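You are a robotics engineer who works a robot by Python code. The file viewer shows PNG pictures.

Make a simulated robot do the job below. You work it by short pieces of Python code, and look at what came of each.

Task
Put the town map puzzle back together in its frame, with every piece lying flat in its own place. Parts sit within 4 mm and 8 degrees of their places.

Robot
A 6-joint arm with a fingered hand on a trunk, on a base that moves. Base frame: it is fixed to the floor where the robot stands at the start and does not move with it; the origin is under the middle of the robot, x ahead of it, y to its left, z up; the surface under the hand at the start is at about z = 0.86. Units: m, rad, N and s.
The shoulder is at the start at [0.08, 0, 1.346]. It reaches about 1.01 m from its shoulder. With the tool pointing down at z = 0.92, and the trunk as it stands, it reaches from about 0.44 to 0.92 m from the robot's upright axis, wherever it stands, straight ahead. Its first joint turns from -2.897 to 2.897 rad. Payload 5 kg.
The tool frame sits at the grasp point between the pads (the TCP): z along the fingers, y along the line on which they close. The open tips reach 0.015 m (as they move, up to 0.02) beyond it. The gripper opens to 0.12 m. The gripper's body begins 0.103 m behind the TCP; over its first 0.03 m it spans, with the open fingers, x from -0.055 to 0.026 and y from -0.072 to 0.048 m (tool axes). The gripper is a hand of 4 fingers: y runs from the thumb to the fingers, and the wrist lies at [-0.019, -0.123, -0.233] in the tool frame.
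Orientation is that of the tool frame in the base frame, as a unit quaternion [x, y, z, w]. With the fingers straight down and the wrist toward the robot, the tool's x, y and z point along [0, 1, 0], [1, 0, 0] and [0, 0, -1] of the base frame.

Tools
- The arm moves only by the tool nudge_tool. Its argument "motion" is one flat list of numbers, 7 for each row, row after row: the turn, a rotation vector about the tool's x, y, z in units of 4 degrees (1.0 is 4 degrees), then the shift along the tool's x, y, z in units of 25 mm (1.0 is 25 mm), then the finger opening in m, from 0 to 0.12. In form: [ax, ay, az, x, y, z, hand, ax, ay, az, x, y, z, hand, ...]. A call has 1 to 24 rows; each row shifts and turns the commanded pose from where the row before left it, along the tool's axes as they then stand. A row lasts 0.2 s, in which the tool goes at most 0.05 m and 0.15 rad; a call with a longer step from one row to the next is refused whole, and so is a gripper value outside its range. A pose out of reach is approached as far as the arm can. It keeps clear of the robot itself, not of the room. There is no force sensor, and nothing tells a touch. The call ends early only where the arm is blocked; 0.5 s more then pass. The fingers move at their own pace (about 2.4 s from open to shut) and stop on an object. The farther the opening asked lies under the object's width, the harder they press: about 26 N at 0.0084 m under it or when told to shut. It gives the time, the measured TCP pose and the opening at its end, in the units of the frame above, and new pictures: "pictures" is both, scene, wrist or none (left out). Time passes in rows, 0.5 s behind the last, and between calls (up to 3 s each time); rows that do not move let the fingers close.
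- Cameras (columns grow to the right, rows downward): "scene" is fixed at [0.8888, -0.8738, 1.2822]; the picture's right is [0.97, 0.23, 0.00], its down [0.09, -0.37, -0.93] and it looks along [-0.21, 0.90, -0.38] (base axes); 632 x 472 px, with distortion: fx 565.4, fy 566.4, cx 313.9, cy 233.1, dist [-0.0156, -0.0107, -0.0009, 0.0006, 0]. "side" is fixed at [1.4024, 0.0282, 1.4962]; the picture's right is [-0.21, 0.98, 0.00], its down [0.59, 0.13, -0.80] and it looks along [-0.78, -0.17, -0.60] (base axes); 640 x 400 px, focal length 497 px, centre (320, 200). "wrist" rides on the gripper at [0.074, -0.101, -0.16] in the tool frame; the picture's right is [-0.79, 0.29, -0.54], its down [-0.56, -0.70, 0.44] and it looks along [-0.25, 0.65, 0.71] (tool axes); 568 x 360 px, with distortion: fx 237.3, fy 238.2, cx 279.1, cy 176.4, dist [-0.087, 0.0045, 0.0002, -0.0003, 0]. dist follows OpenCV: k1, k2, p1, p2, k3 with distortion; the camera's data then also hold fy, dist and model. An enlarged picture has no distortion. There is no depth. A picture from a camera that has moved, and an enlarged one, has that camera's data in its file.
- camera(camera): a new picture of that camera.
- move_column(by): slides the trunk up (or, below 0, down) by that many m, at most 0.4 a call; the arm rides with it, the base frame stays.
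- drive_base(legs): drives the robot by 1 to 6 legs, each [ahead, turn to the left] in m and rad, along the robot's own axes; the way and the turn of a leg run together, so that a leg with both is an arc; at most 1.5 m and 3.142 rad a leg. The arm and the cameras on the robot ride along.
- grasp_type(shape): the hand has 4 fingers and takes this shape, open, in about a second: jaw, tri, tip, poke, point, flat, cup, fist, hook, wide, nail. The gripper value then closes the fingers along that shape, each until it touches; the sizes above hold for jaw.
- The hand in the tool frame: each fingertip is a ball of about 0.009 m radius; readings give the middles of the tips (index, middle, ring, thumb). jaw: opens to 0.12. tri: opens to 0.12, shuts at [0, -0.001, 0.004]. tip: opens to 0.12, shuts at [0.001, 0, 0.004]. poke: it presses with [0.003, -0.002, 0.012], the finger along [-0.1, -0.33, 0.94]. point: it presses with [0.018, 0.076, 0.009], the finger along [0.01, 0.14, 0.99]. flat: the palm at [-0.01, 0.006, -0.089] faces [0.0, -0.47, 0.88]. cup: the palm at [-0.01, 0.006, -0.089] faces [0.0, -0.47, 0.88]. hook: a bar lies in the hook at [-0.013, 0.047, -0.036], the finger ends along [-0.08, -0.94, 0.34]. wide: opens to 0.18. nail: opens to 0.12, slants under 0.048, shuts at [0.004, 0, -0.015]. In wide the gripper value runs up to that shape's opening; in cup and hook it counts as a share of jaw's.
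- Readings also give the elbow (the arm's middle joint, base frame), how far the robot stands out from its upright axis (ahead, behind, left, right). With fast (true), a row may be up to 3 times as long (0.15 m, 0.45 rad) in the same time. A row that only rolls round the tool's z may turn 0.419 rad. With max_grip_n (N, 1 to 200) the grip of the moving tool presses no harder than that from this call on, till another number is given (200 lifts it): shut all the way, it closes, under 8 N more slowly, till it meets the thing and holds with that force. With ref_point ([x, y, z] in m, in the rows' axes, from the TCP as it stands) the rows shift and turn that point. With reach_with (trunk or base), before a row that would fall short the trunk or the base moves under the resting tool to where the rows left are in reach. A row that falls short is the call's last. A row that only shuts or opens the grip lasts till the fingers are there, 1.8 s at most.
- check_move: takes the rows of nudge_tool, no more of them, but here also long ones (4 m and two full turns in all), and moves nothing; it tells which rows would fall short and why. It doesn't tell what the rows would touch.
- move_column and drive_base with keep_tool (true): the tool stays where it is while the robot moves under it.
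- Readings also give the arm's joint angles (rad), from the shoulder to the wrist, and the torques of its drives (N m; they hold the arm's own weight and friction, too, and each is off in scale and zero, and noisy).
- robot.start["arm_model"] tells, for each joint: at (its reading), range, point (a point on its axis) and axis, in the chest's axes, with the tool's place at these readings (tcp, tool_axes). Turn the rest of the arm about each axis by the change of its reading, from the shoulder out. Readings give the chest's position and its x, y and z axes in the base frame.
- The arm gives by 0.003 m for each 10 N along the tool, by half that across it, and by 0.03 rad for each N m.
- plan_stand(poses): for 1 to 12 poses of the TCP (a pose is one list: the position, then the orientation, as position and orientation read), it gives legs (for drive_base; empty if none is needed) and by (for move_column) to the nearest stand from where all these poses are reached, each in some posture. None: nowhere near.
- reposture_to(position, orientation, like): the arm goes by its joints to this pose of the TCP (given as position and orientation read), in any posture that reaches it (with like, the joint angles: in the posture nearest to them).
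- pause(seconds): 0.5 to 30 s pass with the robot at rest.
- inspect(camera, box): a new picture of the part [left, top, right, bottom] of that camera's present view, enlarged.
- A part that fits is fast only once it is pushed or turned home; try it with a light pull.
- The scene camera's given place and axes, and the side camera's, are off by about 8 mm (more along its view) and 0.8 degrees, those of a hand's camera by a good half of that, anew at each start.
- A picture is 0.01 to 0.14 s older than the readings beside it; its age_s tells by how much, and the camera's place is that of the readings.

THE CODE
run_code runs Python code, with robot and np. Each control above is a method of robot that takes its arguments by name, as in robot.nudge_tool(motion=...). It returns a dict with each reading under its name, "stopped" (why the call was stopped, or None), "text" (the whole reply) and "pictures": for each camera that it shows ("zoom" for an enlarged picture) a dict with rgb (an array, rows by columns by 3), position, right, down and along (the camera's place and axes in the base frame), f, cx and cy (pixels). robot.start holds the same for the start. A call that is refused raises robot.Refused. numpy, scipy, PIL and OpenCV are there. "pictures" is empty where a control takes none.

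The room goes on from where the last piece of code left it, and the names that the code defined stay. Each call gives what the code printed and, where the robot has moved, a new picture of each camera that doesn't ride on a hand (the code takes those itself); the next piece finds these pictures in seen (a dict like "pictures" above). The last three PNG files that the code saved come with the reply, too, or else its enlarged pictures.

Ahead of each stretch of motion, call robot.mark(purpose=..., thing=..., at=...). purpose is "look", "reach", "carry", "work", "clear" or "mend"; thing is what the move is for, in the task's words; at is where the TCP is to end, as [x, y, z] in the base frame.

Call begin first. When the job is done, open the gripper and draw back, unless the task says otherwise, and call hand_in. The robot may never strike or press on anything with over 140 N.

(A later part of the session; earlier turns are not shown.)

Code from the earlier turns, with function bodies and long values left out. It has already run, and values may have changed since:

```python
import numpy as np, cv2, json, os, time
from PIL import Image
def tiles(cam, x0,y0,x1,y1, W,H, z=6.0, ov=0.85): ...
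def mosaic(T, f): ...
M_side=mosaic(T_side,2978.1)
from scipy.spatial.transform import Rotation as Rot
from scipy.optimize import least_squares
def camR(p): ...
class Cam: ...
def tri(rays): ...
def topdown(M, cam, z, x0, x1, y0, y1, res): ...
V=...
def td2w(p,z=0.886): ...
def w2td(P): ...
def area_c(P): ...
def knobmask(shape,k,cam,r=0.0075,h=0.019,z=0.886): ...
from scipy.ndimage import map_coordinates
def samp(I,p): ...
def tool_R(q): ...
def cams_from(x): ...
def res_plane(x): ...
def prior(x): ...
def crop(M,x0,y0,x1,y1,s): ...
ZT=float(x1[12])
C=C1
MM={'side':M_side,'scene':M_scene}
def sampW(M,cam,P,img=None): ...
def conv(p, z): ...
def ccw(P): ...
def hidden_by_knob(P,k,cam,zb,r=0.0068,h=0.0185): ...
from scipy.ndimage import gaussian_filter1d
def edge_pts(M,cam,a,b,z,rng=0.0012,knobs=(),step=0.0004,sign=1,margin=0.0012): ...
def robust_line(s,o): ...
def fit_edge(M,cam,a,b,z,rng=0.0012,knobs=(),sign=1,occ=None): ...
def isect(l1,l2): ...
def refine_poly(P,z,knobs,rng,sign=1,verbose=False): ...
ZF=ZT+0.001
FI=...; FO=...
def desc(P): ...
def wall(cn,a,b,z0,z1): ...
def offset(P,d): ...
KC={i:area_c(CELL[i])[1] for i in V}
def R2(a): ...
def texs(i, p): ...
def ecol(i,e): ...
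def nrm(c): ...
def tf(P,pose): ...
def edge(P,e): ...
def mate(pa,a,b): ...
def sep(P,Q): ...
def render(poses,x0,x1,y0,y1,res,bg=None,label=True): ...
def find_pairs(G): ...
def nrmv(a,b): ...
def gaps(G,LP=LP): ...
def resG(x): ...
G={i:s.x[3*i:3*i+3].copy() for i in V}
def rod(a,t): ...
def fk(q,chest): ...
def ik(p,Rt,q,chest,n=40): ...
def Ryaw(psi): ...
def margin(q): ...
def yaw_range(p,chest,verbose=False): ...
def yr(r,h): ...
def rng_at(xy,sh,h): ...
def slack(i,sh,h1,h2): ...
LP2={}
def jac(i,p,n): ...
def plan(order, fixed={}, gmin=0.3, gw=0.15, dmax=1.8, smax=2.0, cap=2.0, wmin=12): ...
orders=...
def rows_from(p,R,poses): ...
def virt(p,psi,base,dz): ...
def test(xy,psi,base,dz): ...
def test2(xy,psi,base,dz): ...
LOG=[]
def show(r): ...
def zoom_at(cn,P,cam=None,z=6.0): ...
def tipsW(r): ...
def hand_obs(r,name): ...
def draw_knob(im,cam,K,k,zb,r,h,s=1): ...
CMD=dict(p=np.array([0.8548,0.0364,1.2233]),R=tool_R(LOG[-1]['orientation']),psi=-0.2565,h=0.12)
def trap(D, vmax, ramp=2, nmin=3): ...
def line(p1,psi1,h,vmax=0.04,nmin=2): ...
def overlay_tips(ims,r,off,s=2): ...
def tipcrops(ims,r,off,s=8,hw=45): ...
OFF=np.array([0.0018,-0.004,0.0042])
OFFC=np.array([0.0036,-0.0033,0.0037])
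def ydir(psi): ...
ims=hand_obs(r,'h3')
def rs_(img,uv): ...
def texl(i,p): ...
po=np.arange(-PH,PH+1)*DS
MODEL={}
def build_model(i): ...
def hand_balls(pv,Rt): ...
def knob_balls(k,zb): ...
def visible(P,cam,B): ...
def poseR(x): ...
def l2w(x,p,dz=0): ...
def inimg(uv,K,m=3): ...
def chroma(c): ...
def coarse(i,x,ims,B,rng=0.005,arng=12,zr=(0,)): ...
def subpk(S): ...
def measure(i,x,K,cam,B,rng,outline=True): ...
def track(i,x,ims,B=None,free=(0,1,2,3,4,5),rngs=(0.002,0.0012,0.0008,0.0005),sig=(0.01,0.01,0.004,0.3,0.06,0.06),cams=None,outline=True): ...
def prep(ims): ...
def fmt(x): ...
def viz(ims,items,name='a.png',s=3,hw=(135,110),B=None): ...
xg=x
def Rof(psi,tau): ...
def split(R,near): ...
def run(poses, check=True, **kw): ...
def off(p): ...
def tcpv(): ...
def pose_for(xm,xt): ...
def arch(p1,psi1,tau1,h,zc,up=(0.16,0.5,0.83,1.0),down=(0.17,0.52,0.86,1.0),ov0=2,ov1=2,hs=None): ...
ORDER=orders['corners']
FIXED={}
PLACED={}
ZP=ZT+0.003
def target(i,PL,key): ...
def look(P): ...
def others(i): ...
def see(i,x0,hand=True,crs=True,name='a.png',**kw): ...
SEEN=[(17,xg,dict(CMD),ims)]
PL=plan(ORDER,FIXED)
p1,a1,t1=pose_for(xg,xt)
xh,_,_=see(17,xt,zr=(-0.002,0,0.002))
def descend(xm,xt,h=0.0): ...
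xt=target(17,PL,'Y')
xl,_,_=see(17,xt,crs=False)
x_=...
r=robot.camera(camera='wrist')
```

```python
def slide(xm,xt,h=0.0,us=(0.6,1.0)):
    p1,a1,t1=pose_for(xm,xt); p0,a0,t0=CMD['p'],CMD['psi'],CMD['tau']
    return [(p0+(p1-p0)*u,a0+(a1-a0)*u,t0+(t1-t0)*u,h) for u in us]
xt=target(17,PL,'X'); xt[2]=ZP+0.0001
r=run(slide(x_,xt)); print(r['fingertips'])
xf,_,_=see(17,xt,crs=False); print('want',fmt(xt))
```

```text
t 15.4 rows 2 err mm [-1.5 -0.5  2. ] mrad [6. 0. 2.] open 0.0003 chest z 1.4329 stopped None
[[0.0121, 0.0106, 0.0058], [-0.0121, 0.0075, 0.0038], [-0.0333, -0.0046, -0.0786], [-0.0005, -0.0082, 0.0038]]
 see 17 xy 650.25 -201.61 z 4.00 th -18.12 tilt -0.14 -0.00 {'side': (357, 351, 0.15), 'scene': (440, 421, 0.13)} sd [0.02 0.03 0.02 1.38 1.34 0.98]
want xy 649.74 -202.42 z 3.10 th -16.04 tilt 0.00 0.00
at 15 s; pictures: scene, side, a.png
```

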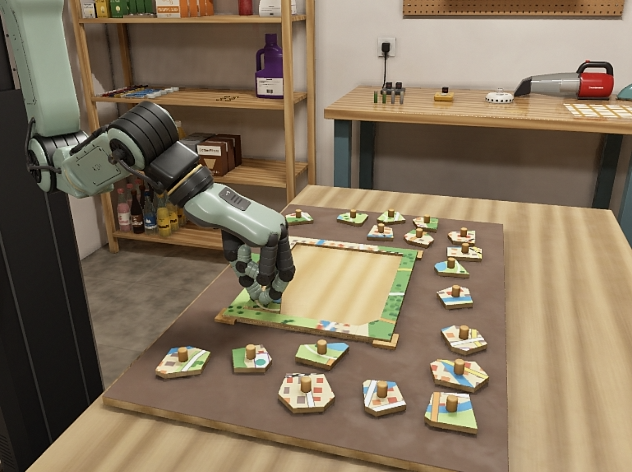

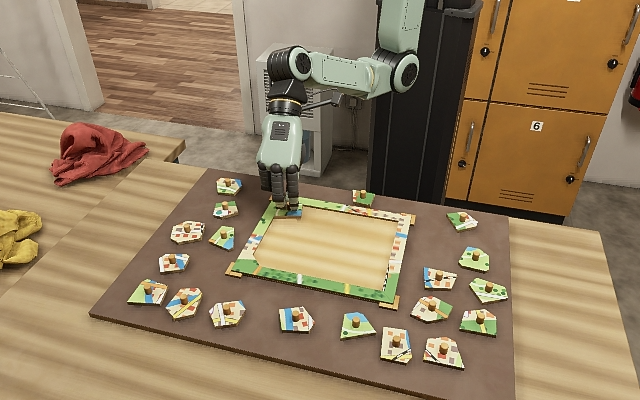

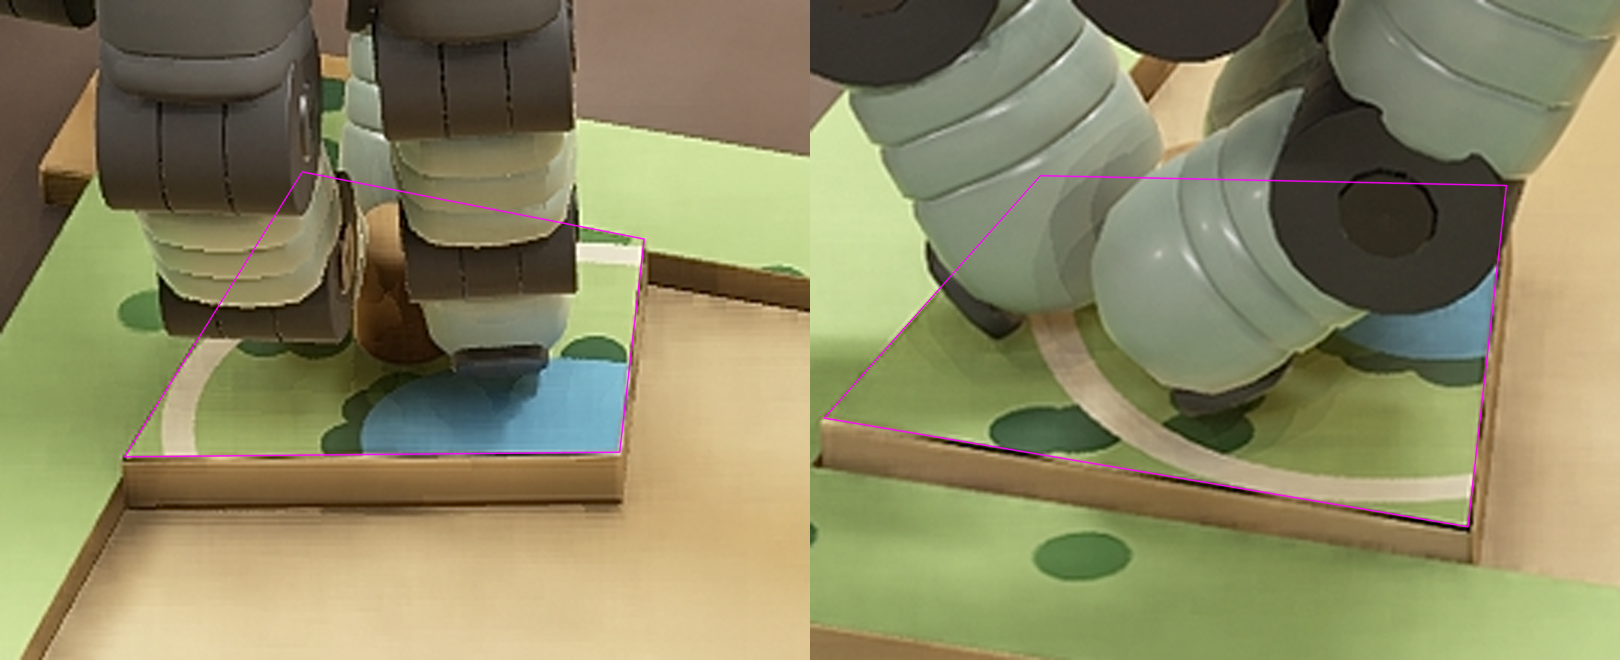

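```python
ZP=ZT+0.004
p1=CMD['p']+[-0.0004,-0.0004,0.0015]
r=run([(CMD['p']+[0,0,0.0015],CMD['psi'],CMD['tau'],0.0),(p1,CMD['psi'],CMD['tau'],0.0)]); print(r['fingertips'])
xf,_,_=see(17,xf,crs=False); print('want',fmt(xt))
```

```text
t 16.3 rows 2 err mm [-1.2  0.   0.2] mrad [ 6.  0. -1.] open 0.0024 chest z 1.4329 stopped None
[[0.0104, 0.0115, 0.005], [-0.0119, 0.0059, 0.0031], [-0.0333, -0.0046, -0.0786], [-0.0005, -0.0082, 0.0038]]
 see 17 xy 650.78 -201.48 z 4.17 th -17.34 tilt -0.47 0.01 {'side': (377, 374, 0.17), 'scene': (457, 439, 0.14)} sd [0.02 0.03 0.02 1.41 1.34 1.  ]
want xy 649.74 -202.42 z 3.10 th -16.04 tilt 0.00 0.00
at 16 s; pictures: scene, side, a.png
```

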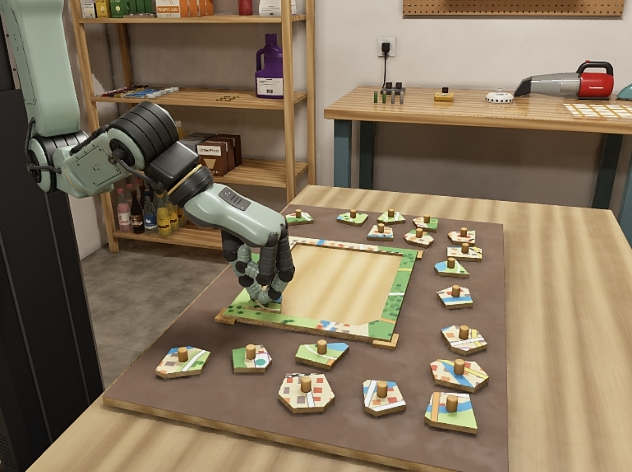

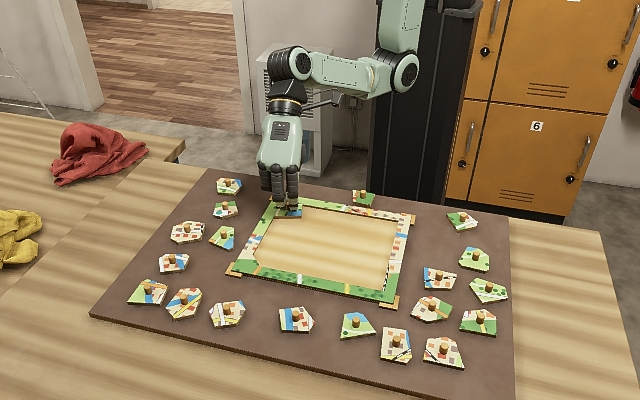

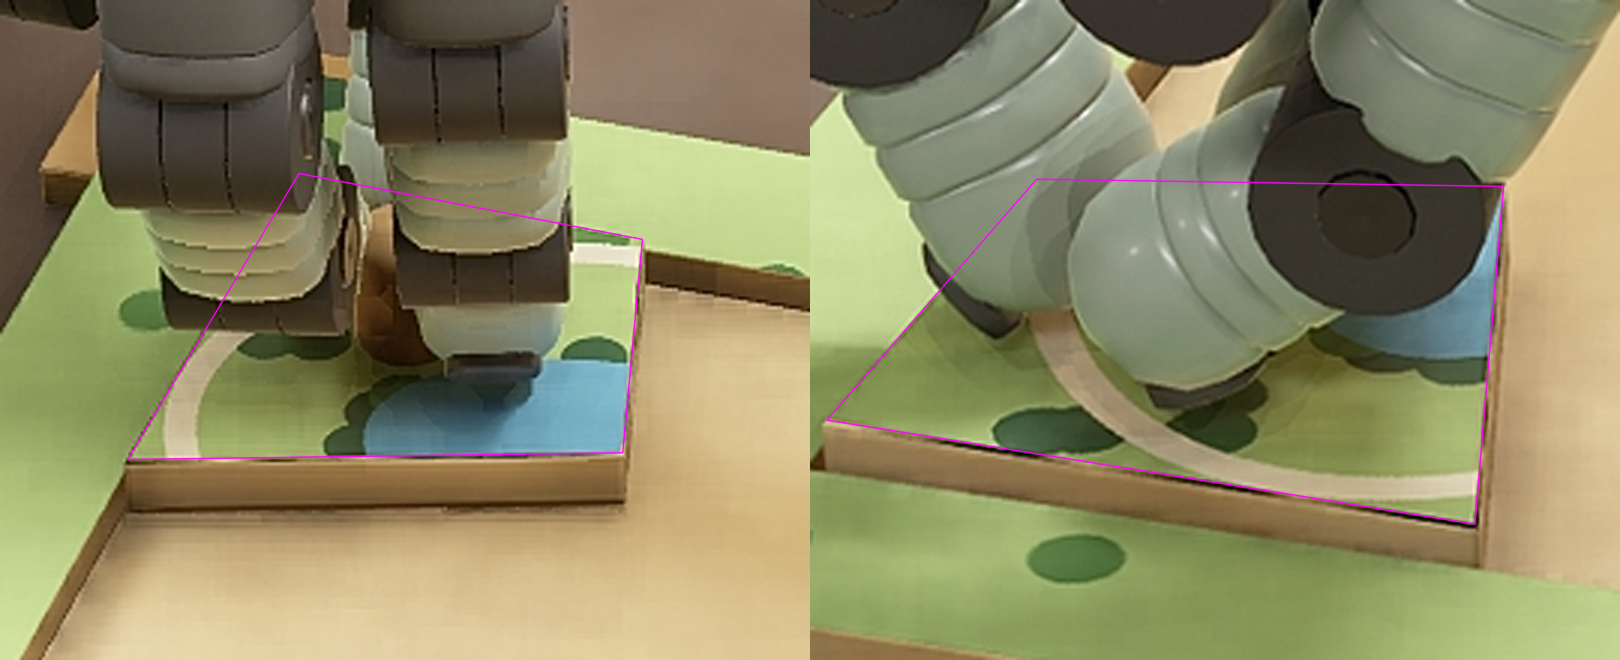

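```python
p1=CMD['p']+[-0.0016,-0.0015,-0.0002]; a1=CMD['psi']+np.radians(1.0); ta=CMD['tau']
r=run([((CMD['p']+p1)/2,a1,ta,0.0),(p1,a1,ta,0.0)]); print(r['fingertips'])
xf,_,_=see(17,xf,crs=False); print('want',fmt(xt))
robot.mark(purpose='clear',thing='puzzle piece with the pond corner',at=[float(v) for v in p1+[0,0,0.03]])
r=run([(p1,a1,ta,0.016),(p1,a1,ta,0.016)]+[(p1+[0,0,dz],a1,ta,0.016) for dz in (0.005,0.016,0.027,0.032)]); print(r['fingertips'])
xf,_,_=see(17,xf,crs=False,name='b.png')
```

```text
t 17.1 rows 2 err mm [-2.2 -0.2  0.4] mrad [ 4. -1. -1.] open 0.0016 chest z 1.4329 stopped None
[[0.0118, 0.0117, 0.0047], [-0.0119, 0.0059, 0.0031], [-0.0327, -0.0054, -0.0768], [-0.0005, -0.0082, 0.0038]]
 see 17 xy 649.44 -202.96 z 4.24 th -16.19 tilt -0.91 -0.12 {'side': (378, 375, 0.19), 'scene': (460, 449, 0.16)} sd [0.02 0.03 0.02 1.44 1.45 1.09]
want xy 649.74 -202.42 z 3.10 th -16.04 tilt 0.00 0.00
  t 19.4 rows 6 err mm [ 0.3 -0.4 -0. ] mrad [ 4.  2. -1.] open 0.0158 chest z 1.4329 stopped None
[[0.0105, 0.0168, 0.0052], [-0.0111, 0.017, 0.0051], [-0.0329, -0.0088, -0.0659], [-0.0004, -0.0169, 0.003]]
 see 17 xy 649.50 -202.59 z 4.02 th -16.05 tilt -0.11 -0.03 {'side': (748, 744, 0.16), 'scene': (777, 731, 0.14)} sd [0.01 0.02 0.01 0.71 0.73 0.73]
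at 19 s; pictures: scene, side, a.png, b.png
```

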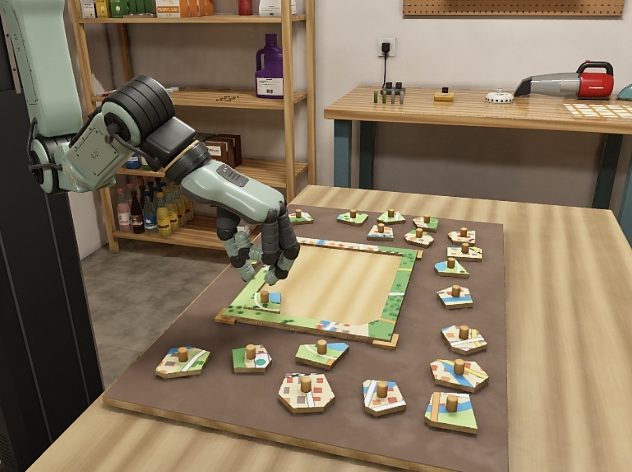

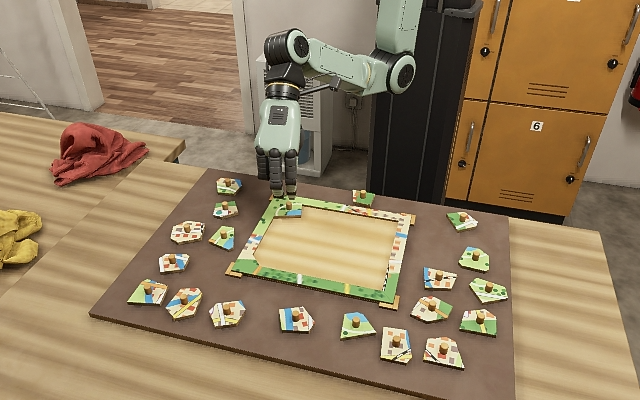

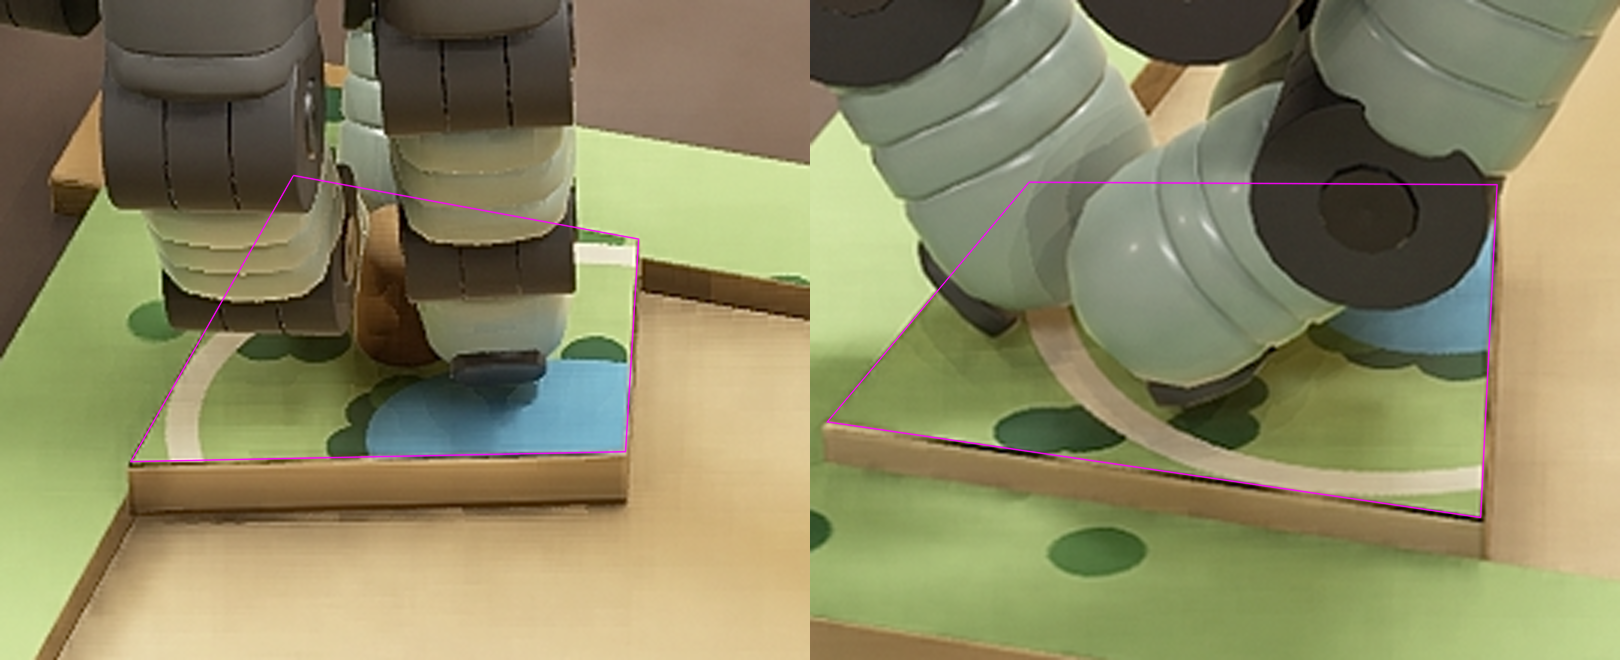

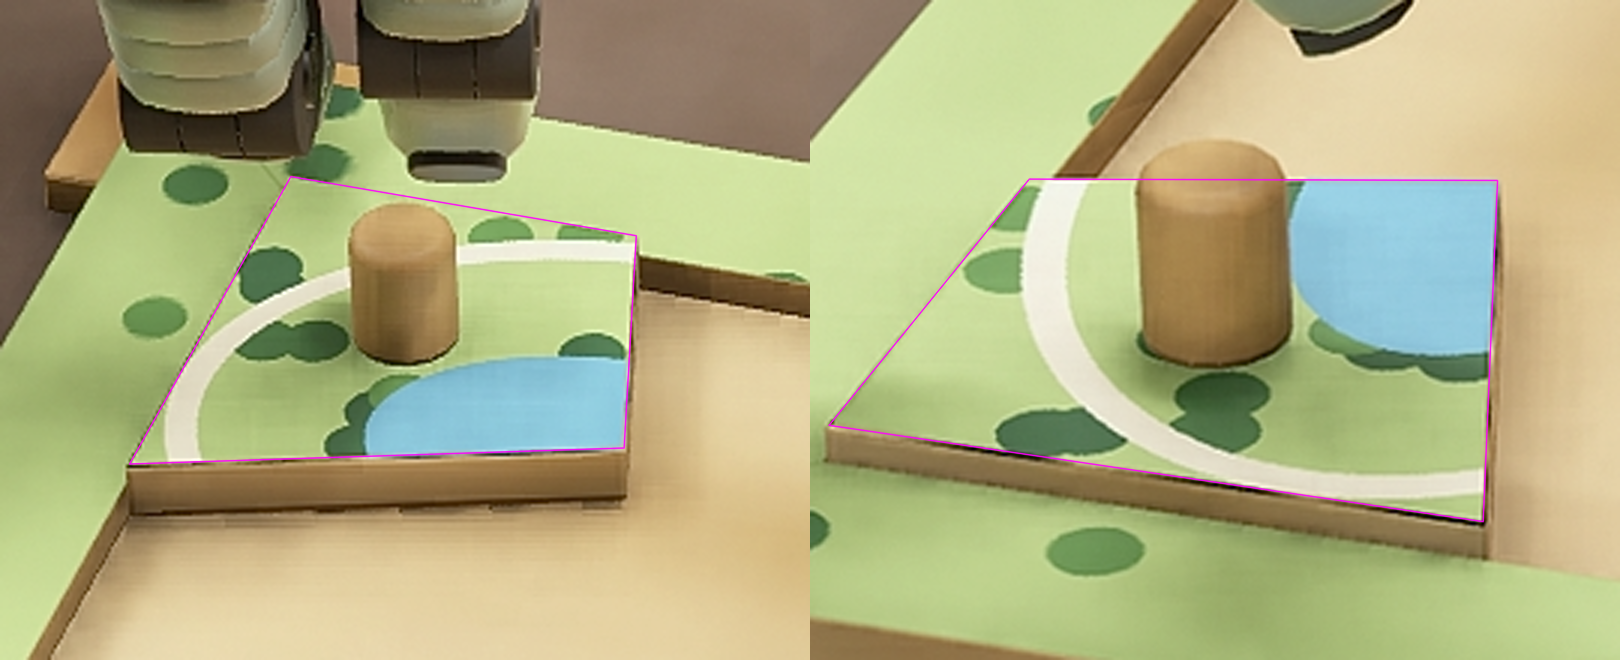

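```python
PLACED[17]=xf.copy()
# frame model from the start mosaics
FC=FO.mean(0); FR_=0.00015; fx=np.arange(-0.135,0.135,FR_); fy=np.arange(-0.16,0.16,FR_); FX,FY=np.meshgrid(fx,fy,indexing='ij')
Pf=np.stack([FX+FC[0],FY+FC[1],np.full_like(FX,ZF)],-1); FT=rs_(M_side['f32'],C['side'].proj(Pf,M_side))
def fpx(P): return (((P-FC-[fx[0],fy[0]])[:,::-1]/FR_)).round().astype(np.int32)
fm=np.zeros(FX.shape,np.uint8); cv2.fillPoly(fm,[fpx(offset(FO,-0.0015))],1); cv2.fillPoly(fm,[fpx(offset(FI,0.004))],0)
I=cv2.GaussianBlur(FT,(0,0),1.5); gx_=cv2.Sobel(I,cv2.CV_32F,0,1)/8; gy_=cv2.Sobel(I,cv2.CV_32F,1,0)/8
a,b,c=[cv2.GaussianBlur(v.sum(-1),(0,0),1.5) for v in (gx_*gx_,gx_*gy_,gy_*gy_)]
th=0.5*np.arctan2(2*b,a-c); mag=np.sqrt((gx_**2+gy_**2).sum(-1)); coh=np.sqrt((a-c)**2+4*b*b)/(a+c+1e-6)
ii,jj=np.nonzero((fm>0)&(mag>5)&(coh>0.8)); n=np.c_[np.cos(th[ii,jj]),np.sin(th[ii,jj])]; keep=np.ones(len(ii),bool)
for s_ in (-1,1): keep&=mag[ii,jj]>=map_coordinates(mag,[ii+s_*n[:,0],jj+s_*n[:,1]],order=1)
p=np.c_[fx[ii],fy[jj]][keep]; n=n[keep]; _,idx=np.unique(np.floor(p/0.001).astype(int),axis=0,return_index=True); p=p[idx]; n=n[idx]
prof=rs_(FT,((p[:,None]+n[:,None]*po[None,:,None]-[fx[0],fy[0]])/FR_)[...,::-1]); prof=gaussian_filter1d(prof,1.0,axis=1); prof-=prof.mean(1,keepdims=True)
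MODEL['F']=dict(p=p,n=n,prof=prof); print(len(p))
XF0=np.r_[FC,ZF,0,0,0]; XF=XF0.copy()
def zoom_box(cn,box): return robot.inspect(camera=cn,box=[float(v) for v in box])['pictures']['zoom']
def survey():
    Ms=mosaic([zoom_box('side',(x,y,x+106.7,y+66.7)) for y in (185,240) for x in (222,313)],2978.1)
    Mc=mosaic([zoom_box('scene',(x,y,x+105.4,y+78.7)) for y in (225,272) for x in (220,318)],3384.)
    return prep({'side':Ms,'scene':Mc})
def update_all(ims,hand=True,verbose=True):
    global XF
    Bh=hand_balls(tcpv(),CMD['R']); Bk=others(-1)
    XF,info,sd=track('F',XF,ims,np.vstack([Bh,Bk]),free=(0,1,3),rngs=(0.0012,0.0006),outline=False)
    print('frame',((XF-XF0)[:2]*1e3).round(2),np.degrees(XF[3]).round(3),info)
    for j in PLACED:
        x,info,sd=track(j,PLACED[j],ims,np.vstack([Bh,others(j)]),rngs=(0.0015,0.0008,0.0005),free=(0,1,3) )
        good=sum(v[1] for v in info.values()); tot=sum(v[0] for v in info.values())
        d=(x-PLACED[j])
        if abs(d[:2]).max()>0.00015 or abs(d[3])>0.006 or good<0.75*tot: print('  piece',j,'moved',(d[:2]*1e3).round(2),np.degrees(d[3]).round(2),info)
        if good>150: PLACED[j]=x
def Gf(i): return np.r_[R2(XF[3])@(G[i][:2]-FC)+XF[:2],G[i][2]+XF[3]]
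def wrap(a): return (a+np.pi)%(2*np.pi)-np.pi
def dev(j): g=Gf(j); return np.r_[(PLACED[j][:2]-g[:2])*1e3,wrap(PLACED[j][3]-g[2])*25]
def target(i,PL,key): d=PL[key][i]; g=Gf(i); return np.r_[g[:2]+d[:2]*1e-3,ZP,g[2]+d[2]/25,0,0]
print(track('F',XF0,MM,None,free=(0,1,3),rngs=(0.0012,0.0006),outline=False)[0]-XF0)
sv=survey(); update_all(sv); print(dev(17))
robot.mark(purpose='reach',thing='corner piece with railway and yellow road',at=[float(KC[10][0]),float(KC[10][1]),0.896])
r=robot.grasp_type(shape='tip'); show(r); LOG.append(r)
psi=np.radians(42); p1=np.r_[KC[10],ZT+0.0165+0.024]+OFFC
r=run(arch(p1,psi,np.zeros(2),0.026,CMD['p'][2]+0.004,up=(0.5,1.0),down=(0.4,0.8,1.0),ov0=2,ov1=2)); show(r)
ims=hand_obs(r,'h4'); Image.fromarray(tipcrops(ims,r,OFF,s=5)).save('c.png')
o=overlay_tips(ims,r,OFF); Image.fromarray(o[0]).save('a.png'); Image.fromarray(o[1]).save('b.png')
```

```text
2254
[-0.00001678  0.00001087  0.         -0.0000019   0.          0.        ]
frame [-0.06  0.07] -0.003 {'side': (2172, 2170, 0.08), 'scene': (1663, 1562, 0.19)}
[-0.5078283  -0.18403287 -0.00729945]
t 20.3
stopped None
position [0.6467, -0.208, 0.9322]
orientation [0.68, 0.732, 0.031, 0.023]
opening 0.1121
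fingertips [[-0.0007, 0.0667, 0.0039], [-0.0128, -0.004, -0.054], [-0.0329, -0.0088, -0.0659], [0.0004, -0.0686, 0.0024]]
joint angles [0.351, -0.009, 0.0, 2.08, 0.435, -1.482, -0.585]
elbow [0.2497, -0.0585, 1.0255]
robot x, y, heading [0.1435, -0.0167, -0.256]
chest position [0.1422, -0.0177, 1.4329]
  t 23.7 rows 13 err mm [-0.9 -1.2  0.8] mrad [ 1.  6. -3.] open 0.0276 chest z 1.4329 stopped None
t 23.7
stopped None
position [0.9314, 0.034, 0.9208]
orientation [0.408, 0.913, -0.001, -0.003]
opening 0.0276
fingertips [[0.0002, 0.0212, 0.0053], [-0.0122, -0.0037, -0.056], [-0.0329, -0.0083, -0.0649], [-0.0001, -0.0228, 0.0033]]
joint angles [-0.218, 0.705, 0.0, 0.997, 0.461, -1.244, -0.815]
elbow [0.5149, -0.0493, 1.151]
robot x, y, heading [0.1435, -0.0167, -0.256]
chest position [0.1424, -0.0176, 1.4329]
at 24 s; pictures: scene, side, c.png, a.png, b.png
```

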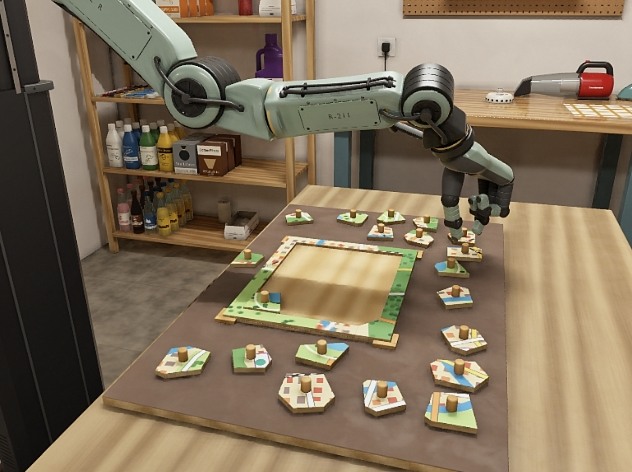

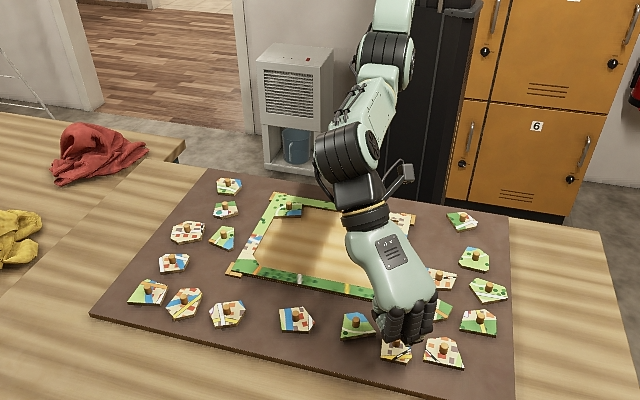

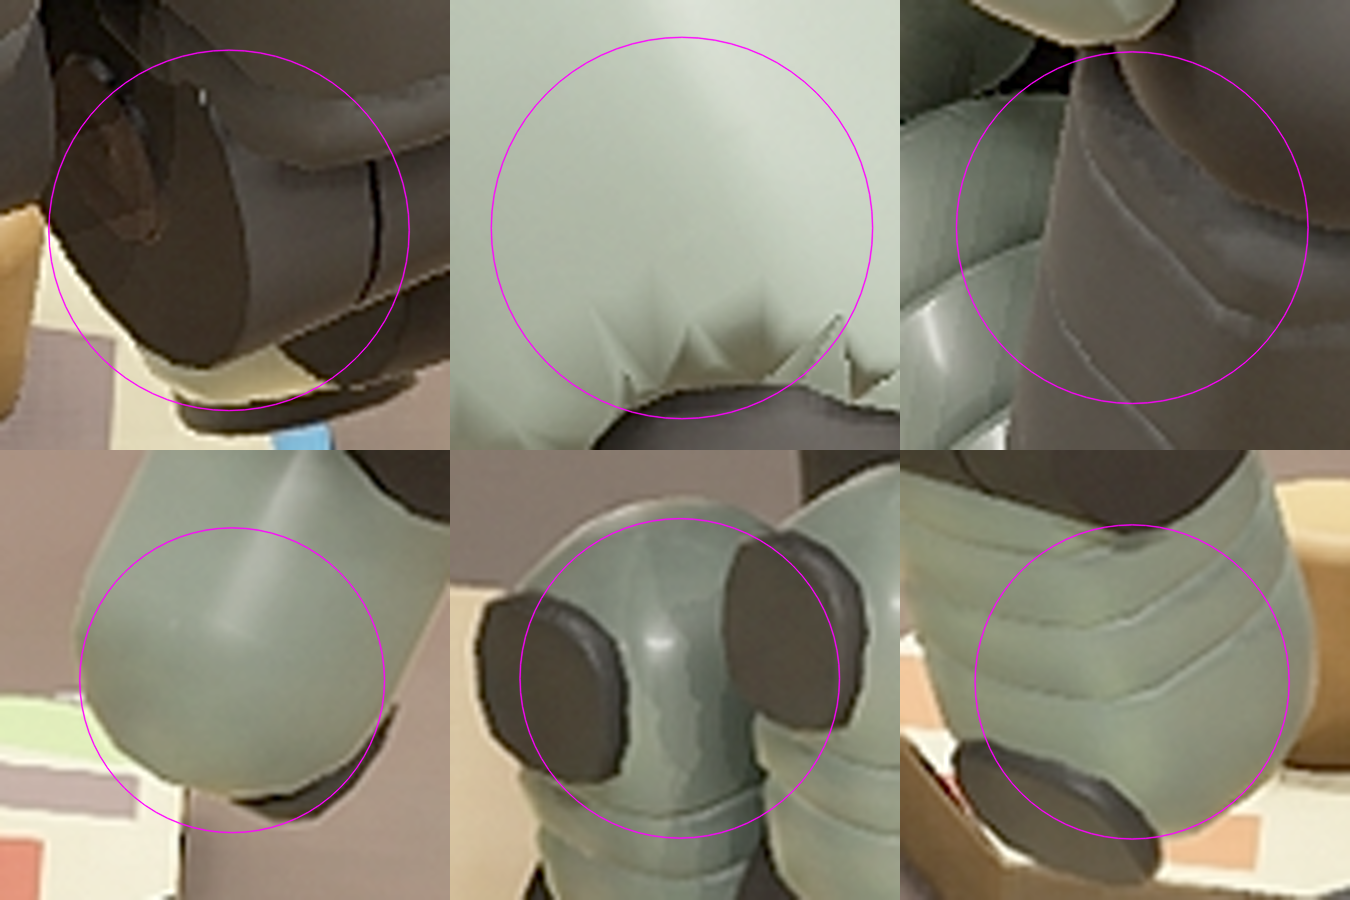

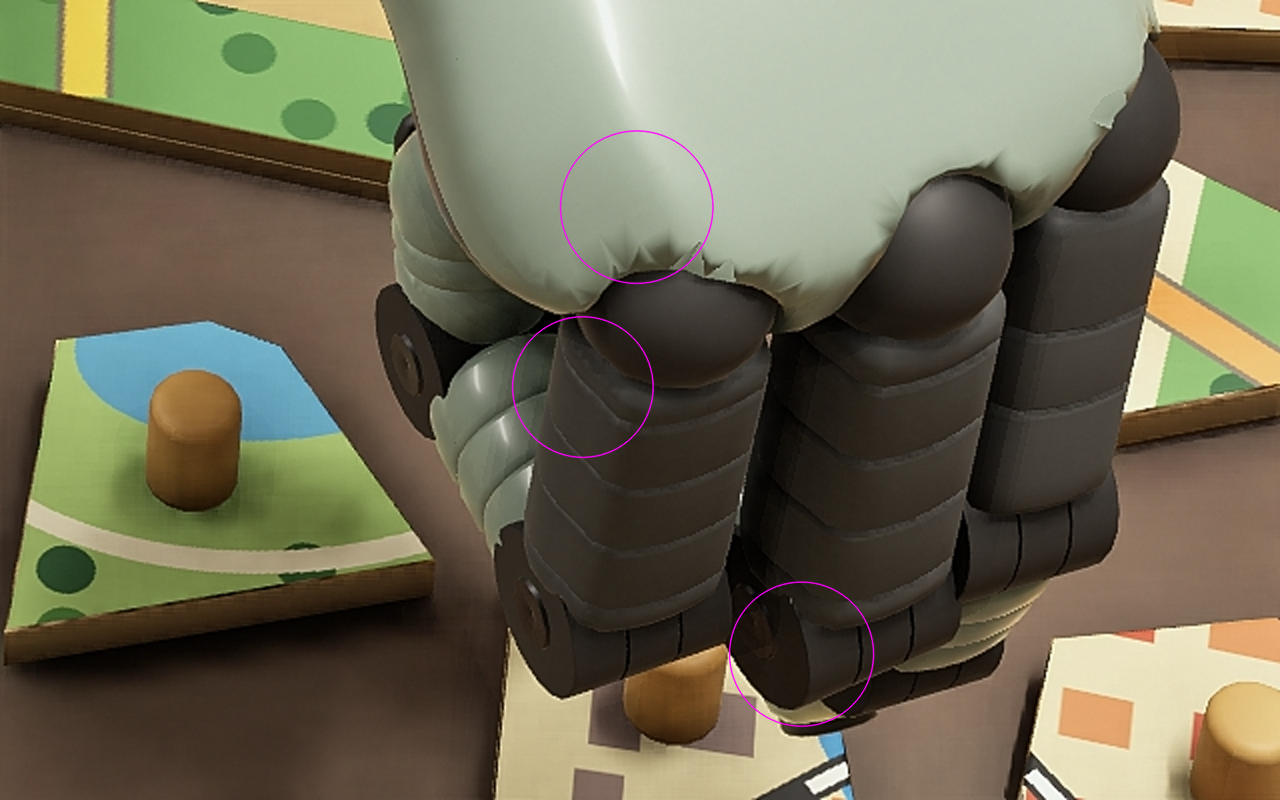

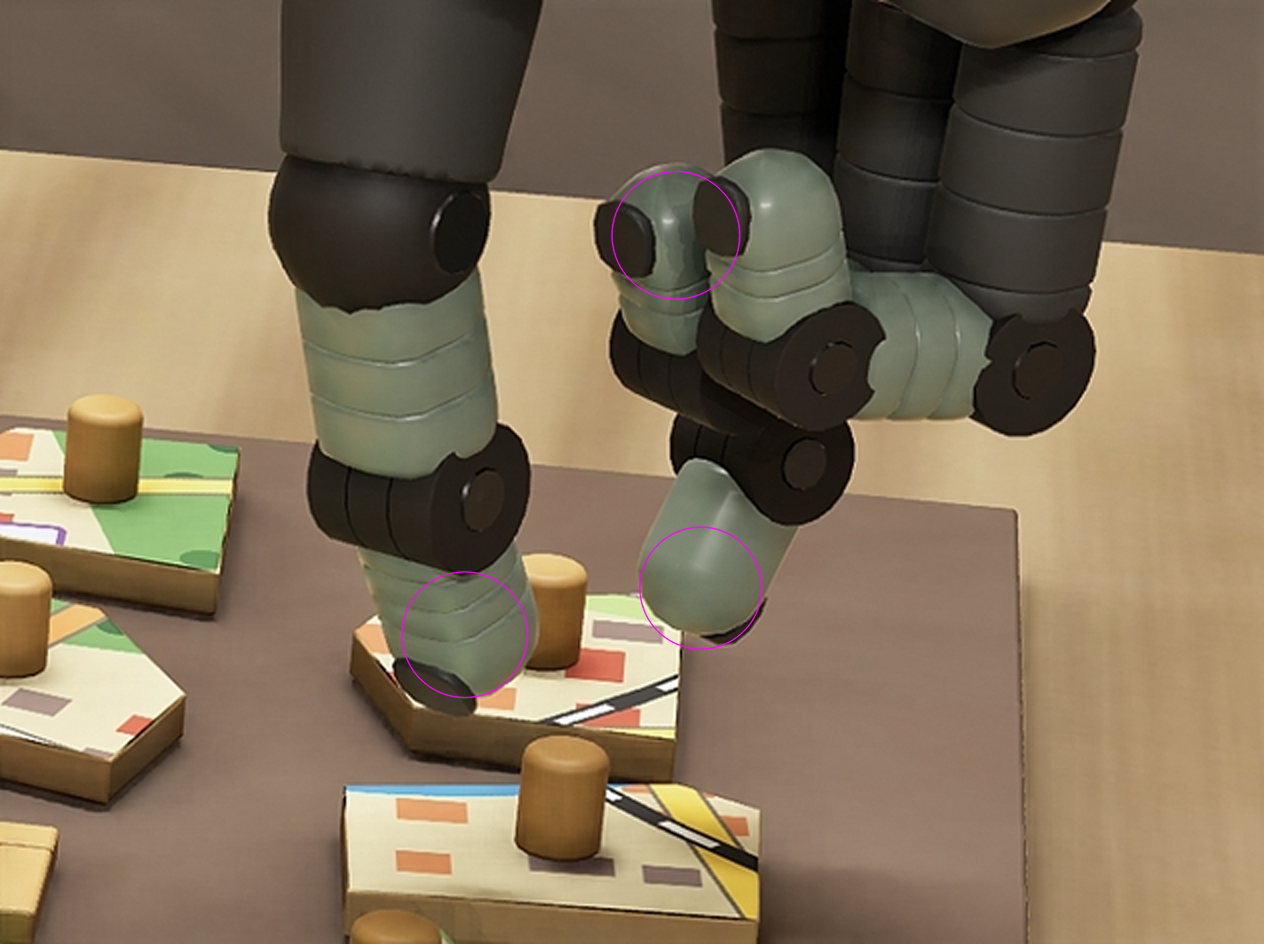

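```python
def wrist_look():
    a=zoom_box('wrist',(190,140,332,230)); b=zoom_box('wrist',(190,220,332,310)); c=zoom_box('wrist',(70,170,212,260))
    return prep({'w':mosaic([a,b,c],a['f'])})['w']
Wm=wrist_look(); Image.fromarray(Wm['rgb']).save('a.png'); print(Wm['f'],Wm['position'])
Image.fromarray(cv2.resize(robot.camera(camera='wrist')['pictures']['wrist']['rgb'],None,fx=2,fy=2)).save('b.png')
```

```text
931.0 [0.8085 0.0205 1.0837]
at 24 s; pictures: a.png, b.png
```

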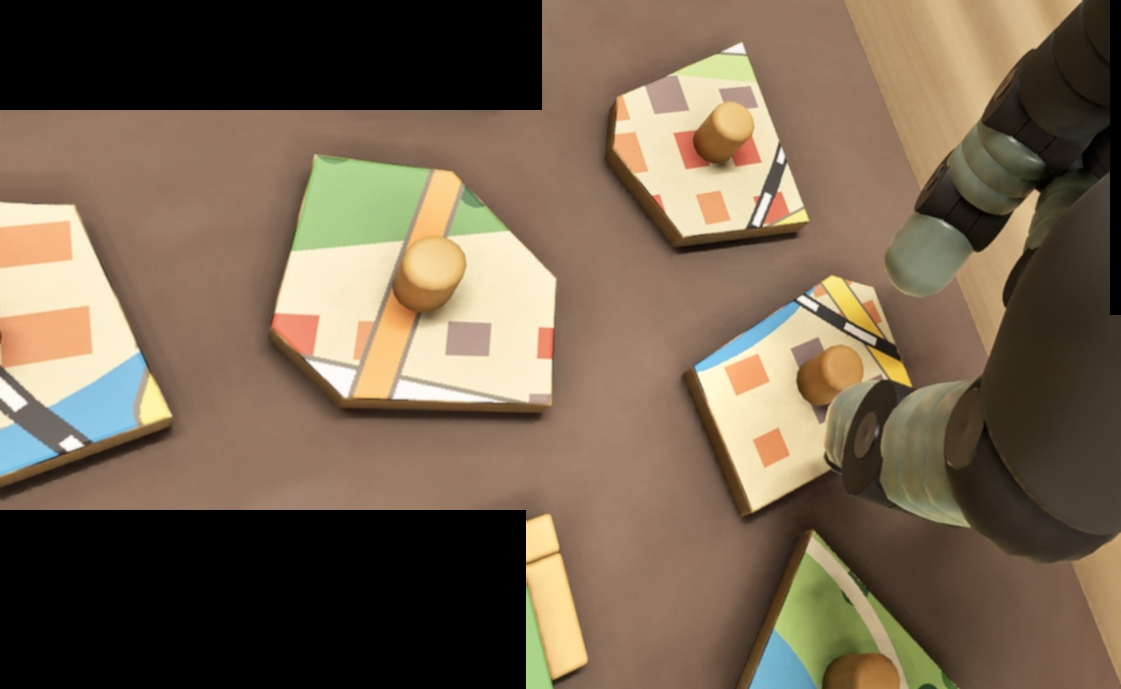

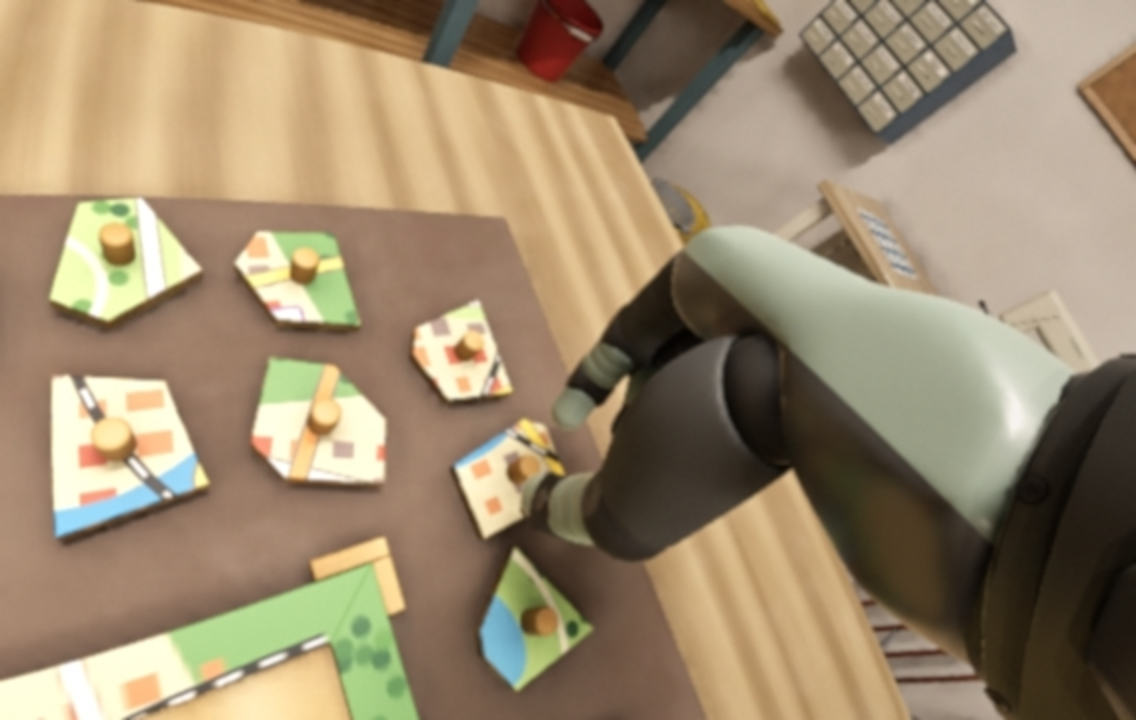

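```python
FING={'thumb':[(0.0,-0.0155,0.003),(0.0,-0.023,-0.019),(0,-0.035,-0.058),(0,-0.035,-0.1)],
'mid':[(-0.012,-0.004,-0.056),(-0.012,-0.002,-0.034),(-0.012,0.030,-0.033),(-0.012,0.035,-0.085)],
'idx':[(0.0,0.015,0.0045),(0.003,0.025,-0.015),(0.008,0.038,-0.042),(0.015,0.032,-0.09)],
'ring':[(-0.033,-0.008,-0.066),(-0.034,-0.007,-0.043),(-0.035,0.025,-0.04),(-0.036,0.03,-0.09)]}
def cur(j): return PLACED[j] if j in PLACED else np.r_[KC[j],ZT,0,0,0]
def wrist_pnp(K,cam,excl=(),rngs=(0.004,0.002,0.001,0.0006),verbose=True):
    B=np.vstack([hand_balls(tcpv(),CMD['R']),others(-1)])
    items=[(j,cur(j)) for j in V if j not in excl]+[('F',XF)]
    for rng in rngs:
        O=[]
        for j,x in items:
            if j!='F' and (np.linalg.norm(x[:2]-cam.pos[:2])>0.25 or (x[:3]-cam.pos)@cam.R[2]<0.05): continue
            o=measure(j,x,K,cam,B,rng,outline=(j!='F'))
            if o is not None and len(o[0]): O.append((l2w(x,o[0]),)+o[1:])
        P,uv,ni,w=[np.concatenate(v) for v in zip(*O)]
        s=least_squares(lambda d:np.r_[((cam.adj(d).proj(P,K)-uv)*ni).sum(1)*w,d/np.r_[[0.02]*3,[0.004]*3]],np.zeros(6),loss='cauchy',f_scale=max(0.5,rng*900),x_scale=[0.004]*3+[0.001]*3)
        cam=cam.adj(s.x)
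    if verbose: print('  pnp',len(P),int((abs(s.fun)<1).sum()),np.median(abs(s.fun)).round(2))
    return cam
cw0=Cam(camR(Wm),Wm['position']-OFF)
# coarse start from clicked corners
cl=[(12,(315,156)),(12,(551,405)),(11,(743,43)),(11,(808,222)),(10,(686,373)),(10,(750,510)),(9,(811,531)),(14,(171,416))]
def nearest_vertex(j,uv,cam):
    P=l2w(cur(j),LP2[j]); d=np.linalg.norm(cam.proj(P,Wm)-uv,axis=1); return P[d.argmin()],d.min()
nv=[nearest_vertex(j,np.array(uv),cw0) for j,uv in cl]; print([round(d) for _,d in nv])
P=np.array([p for p,_ in nv]); uvs=np.array([uv for _,uv in cl],float)
s=least_squares(lambda d:(cw0.adj(d).proj(P,Wm)-uvs).ravel(),np.zeros(6),loss='soft_l1',x_scale=0.01); print(s.x.round(4),s.fun.round(1))
cw=wrist_pnp(Wm,cw0.adj(s.x),rngs=(0.002,0.001,0.0006)); print(cw.pos-cw0.pos,Rot.from_matrix(cw.R.T@cw0.R).as_rotvec())
def fit_ball(K,cam,c0,angs,rad=0.009,show=None):
    uv=cam.proj(c0,K); R_=rad*K['f']/np.linalg.norm(c0-cam.pos); pts=[]
    for it in range(2):
        an=np.radians(np.linspace(angs[0],angs[1],50)); d=np.c_[np.cos(an),np.sin(an)]; rr=np.arange(-0.3,0.3,0.005)*R_/(1+2*it)+R_
        I=rs_(K['f32'],uv+d[:,None]*rr[None,:,None]); g=np.linalg.norm(gaussian_filter1d(I,3,axis=1,order=1),axis=-1); pts=uv+d*rr[g.argmax(1)][:,None]
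        s=least_squares(lambda v:np.linalg.norm(pts-v,axis=1)-R_,uv,loss='cauchy',f_scale=0.5); uv=s.x
    return uv,np.median(abs(s.fun)),np.median(s.fun)
prep(ims); tw=tipsW(LOG[-1])-OFF
u1=fit_ball(Wm,cw,tw[0],(30,220)); u2=fit_ball(ims['scene'],C['scene'],tw[0]+[0,0,0.001],(85,200)); print(u1,u2,cw.proj(tw[0],Wm))
X,e=tri([(cw.pos,cw.ray(u1[0],Wm)),(C['scene'].pos,C['scene'].ray(u2[0],ims['scene']))]); print(X,e)
print('index in commanded tool frame',(CMD['R'].T@(X-tcpv())*1e3).round(2))
im=cv2.resize(Wm['rgb'][180:560,660:1100],None,fx=3,fy=3,interpolation=cv2.INTER_CUBIC)
for t_ in (X,tcpv()+CMD['R']@np.array([0,-0.0233,0.0033])):
    uv=(cw.proj(t_,Wm)-[660,180]+0.5)*3; cv2.circle(im,(int(uv[0]),int(uv[1])),int(3*0.009*Wm['f']/np.linalg.norm(t_-cw.pos)),(255,0,255),1)
uv=(cw.proj(l2w(cur(10),LP2[10]),Wm)-[660,180]+0.5)*3; cv2.polylines(im,[uv.astype(np.int32)],True,(255,0,255),1)
Image.fromarray(im).save('a.png')
```

```text
[41, 33, 17, 13, 15, 22, 21, 62]
[-0.0136  0.0081 -0.007  -0.0068  0.0033  0.008 ] [ 1.3  0.2 -2.3 -0.4 -1.2 -0.3 -0.2 -0.2  5.7 -5.7  0.6  1.9 -0.8  0.6  0.   0.1]
  pnp 3106 3045 0.15
[-0.00754327  0.0013293   0.00592413] [-0.00362022  0.00371106 -0.00802678]
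(array([921.18025943, 259.73623818]), np.float64(0.6316249484135454), np.float64(-0.2376321963026058)) (array([349.16500237, 285.98919662]), np.float64(0.2328271341573842), np.float64(0.009497315368651726)) [917.74613929 268.84904873]
[0.94517047 0.05369252 0.91323832] [np.float64(0.0004052547414241903), np.float64(0.0004052547414242876)]
index in commanded tool frame [ 0.29 22.42  3.1 ]
at 24 s; pictures: a.png
```

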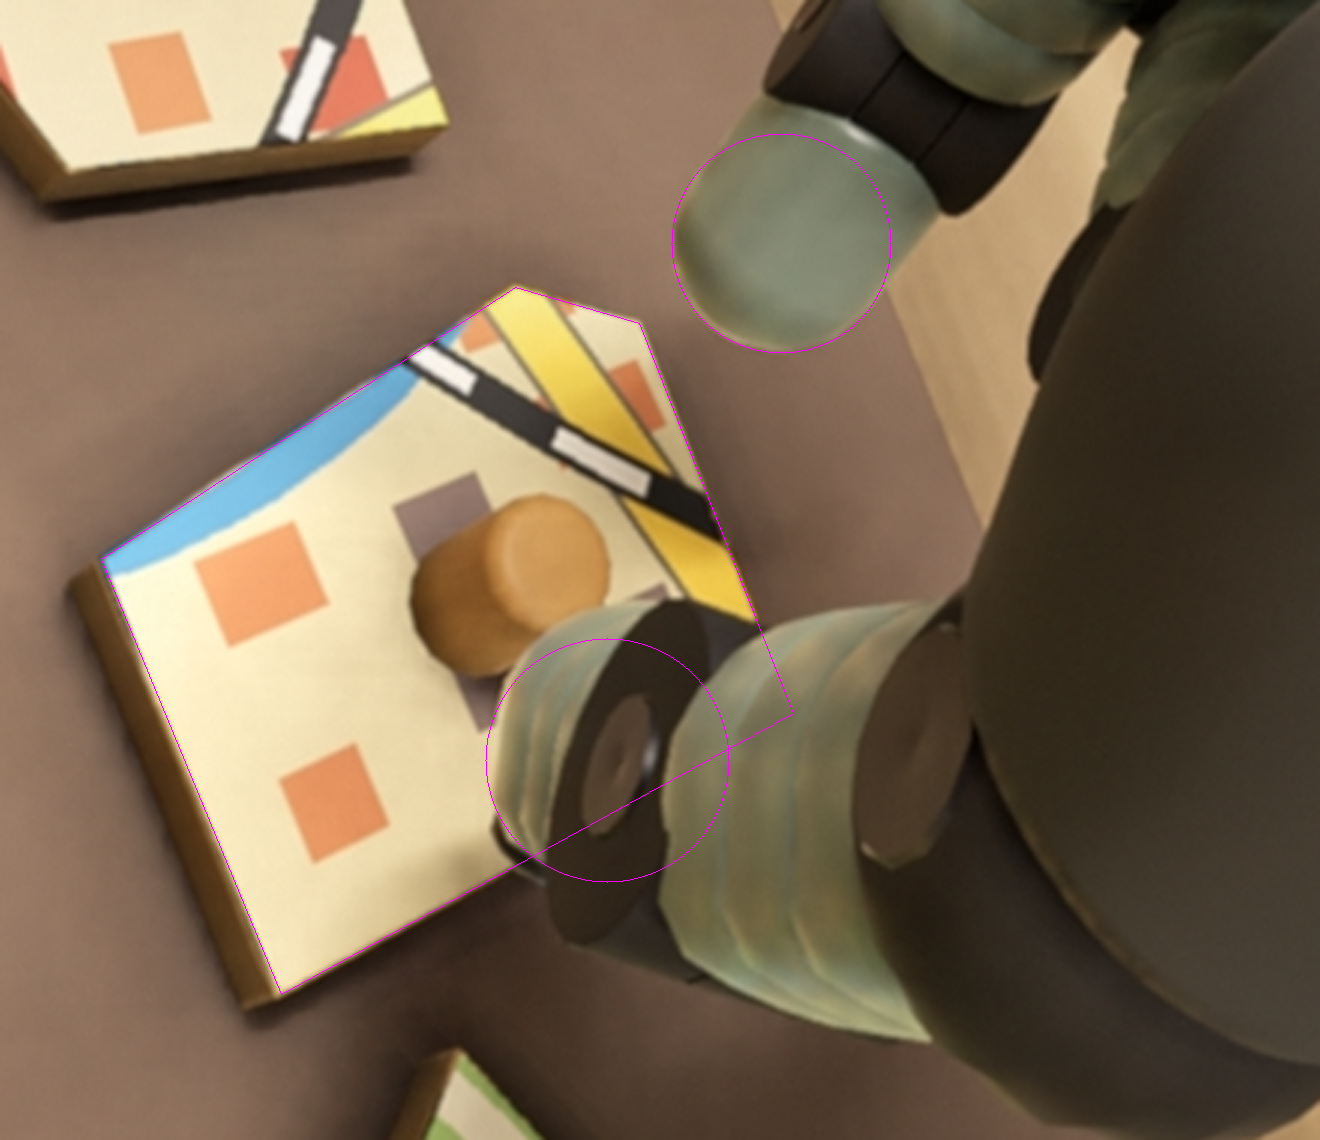

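```python
WP=CMD['R'].T@(cw.pos-tcpv()); WR=cw.R@CMD['R']
def wcam(): return Cam(WR@CMD['R'].T,tcpv()+CMD['R']@WP)
def tool_from_wrist(cam): Rt=cam.R.T@WR; return cam.pos-Rt@WP,Rt
def handcheck(excl=()):
    K=wrist_look(); cam=wrist_pnp(K,wcam(),excl,rngs=(0.003,0.0015,0.001,0.0006)); p,Rt=tool_from_wrist(cam)
    print('  hand off cmd (mm)',((p-tcpv())*1e3).round(2),'mrad',(Rot.from_matrix(Rt@CMD['R'].T).as_rotvec()*1e3).round(1))
    HC.append((dict(CMD),p,Rt)); return K,cam,p,Rt
HC=[]
GRIP=np.array([0.0003,0.0003]); GZ=0.0158
def grasp_pose(i,psi):
    pv=np.r_[KC[i],ZT+GZ]-Ryaw(psi)@np.r_[GRIP,0]; return pv+off(pv)
psi=CMD['psi']; pg=grasp_pose(10,psi); p0=CMD['p']; z2=np.zeros(2)
poses=[(np.r_[pg[:2],p0[2]+(pg[2]-p0[2])*u],psi,z2,0.024) for u in (0.3,0.7,0.93,1.0)]
r=run(poses+[(pg,psi,z2,0.0)],max_grip_n=5); print(r['fingertips'])
xg,_,_=see(10,cur(10)); print(KC[10])
K,cam,p,Rt=handcheck(excl=(10,)); Image.fromarray(K['rgb']).save('b.png')
```

```text
t 26.5 rows 5 err mm [-1.2 -2.   1.5] mrad [ 3.  3. -3.] open 0.0099 chest z 1.4329 stopped None
[[0.0018, 0.0113, 0.0047], [-0.0117, -0.005, -0.0617], [-0.0333, -0.0081, -0.0712], [0.0001, -0.0146, 0.0022]]
 see 10 xy 927.63 37.39 z -0.00 th 0.36 tilt -0.07 0.03 {'side': (395, 375, 0.08), 'scene': (611, 599, 0.12)} sd [0.01 0.02 0.02 0.83 0.99 0.88]
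[0.92870049 0.03847272]
  pnp 2285 2223 0.15
  hand off cmd (mm) [-1.1  -0.63 -1.55] mrad [ 1.  -2.8 -1. ]
at 27 s; pictures: scene, side, a.png, b.png
```

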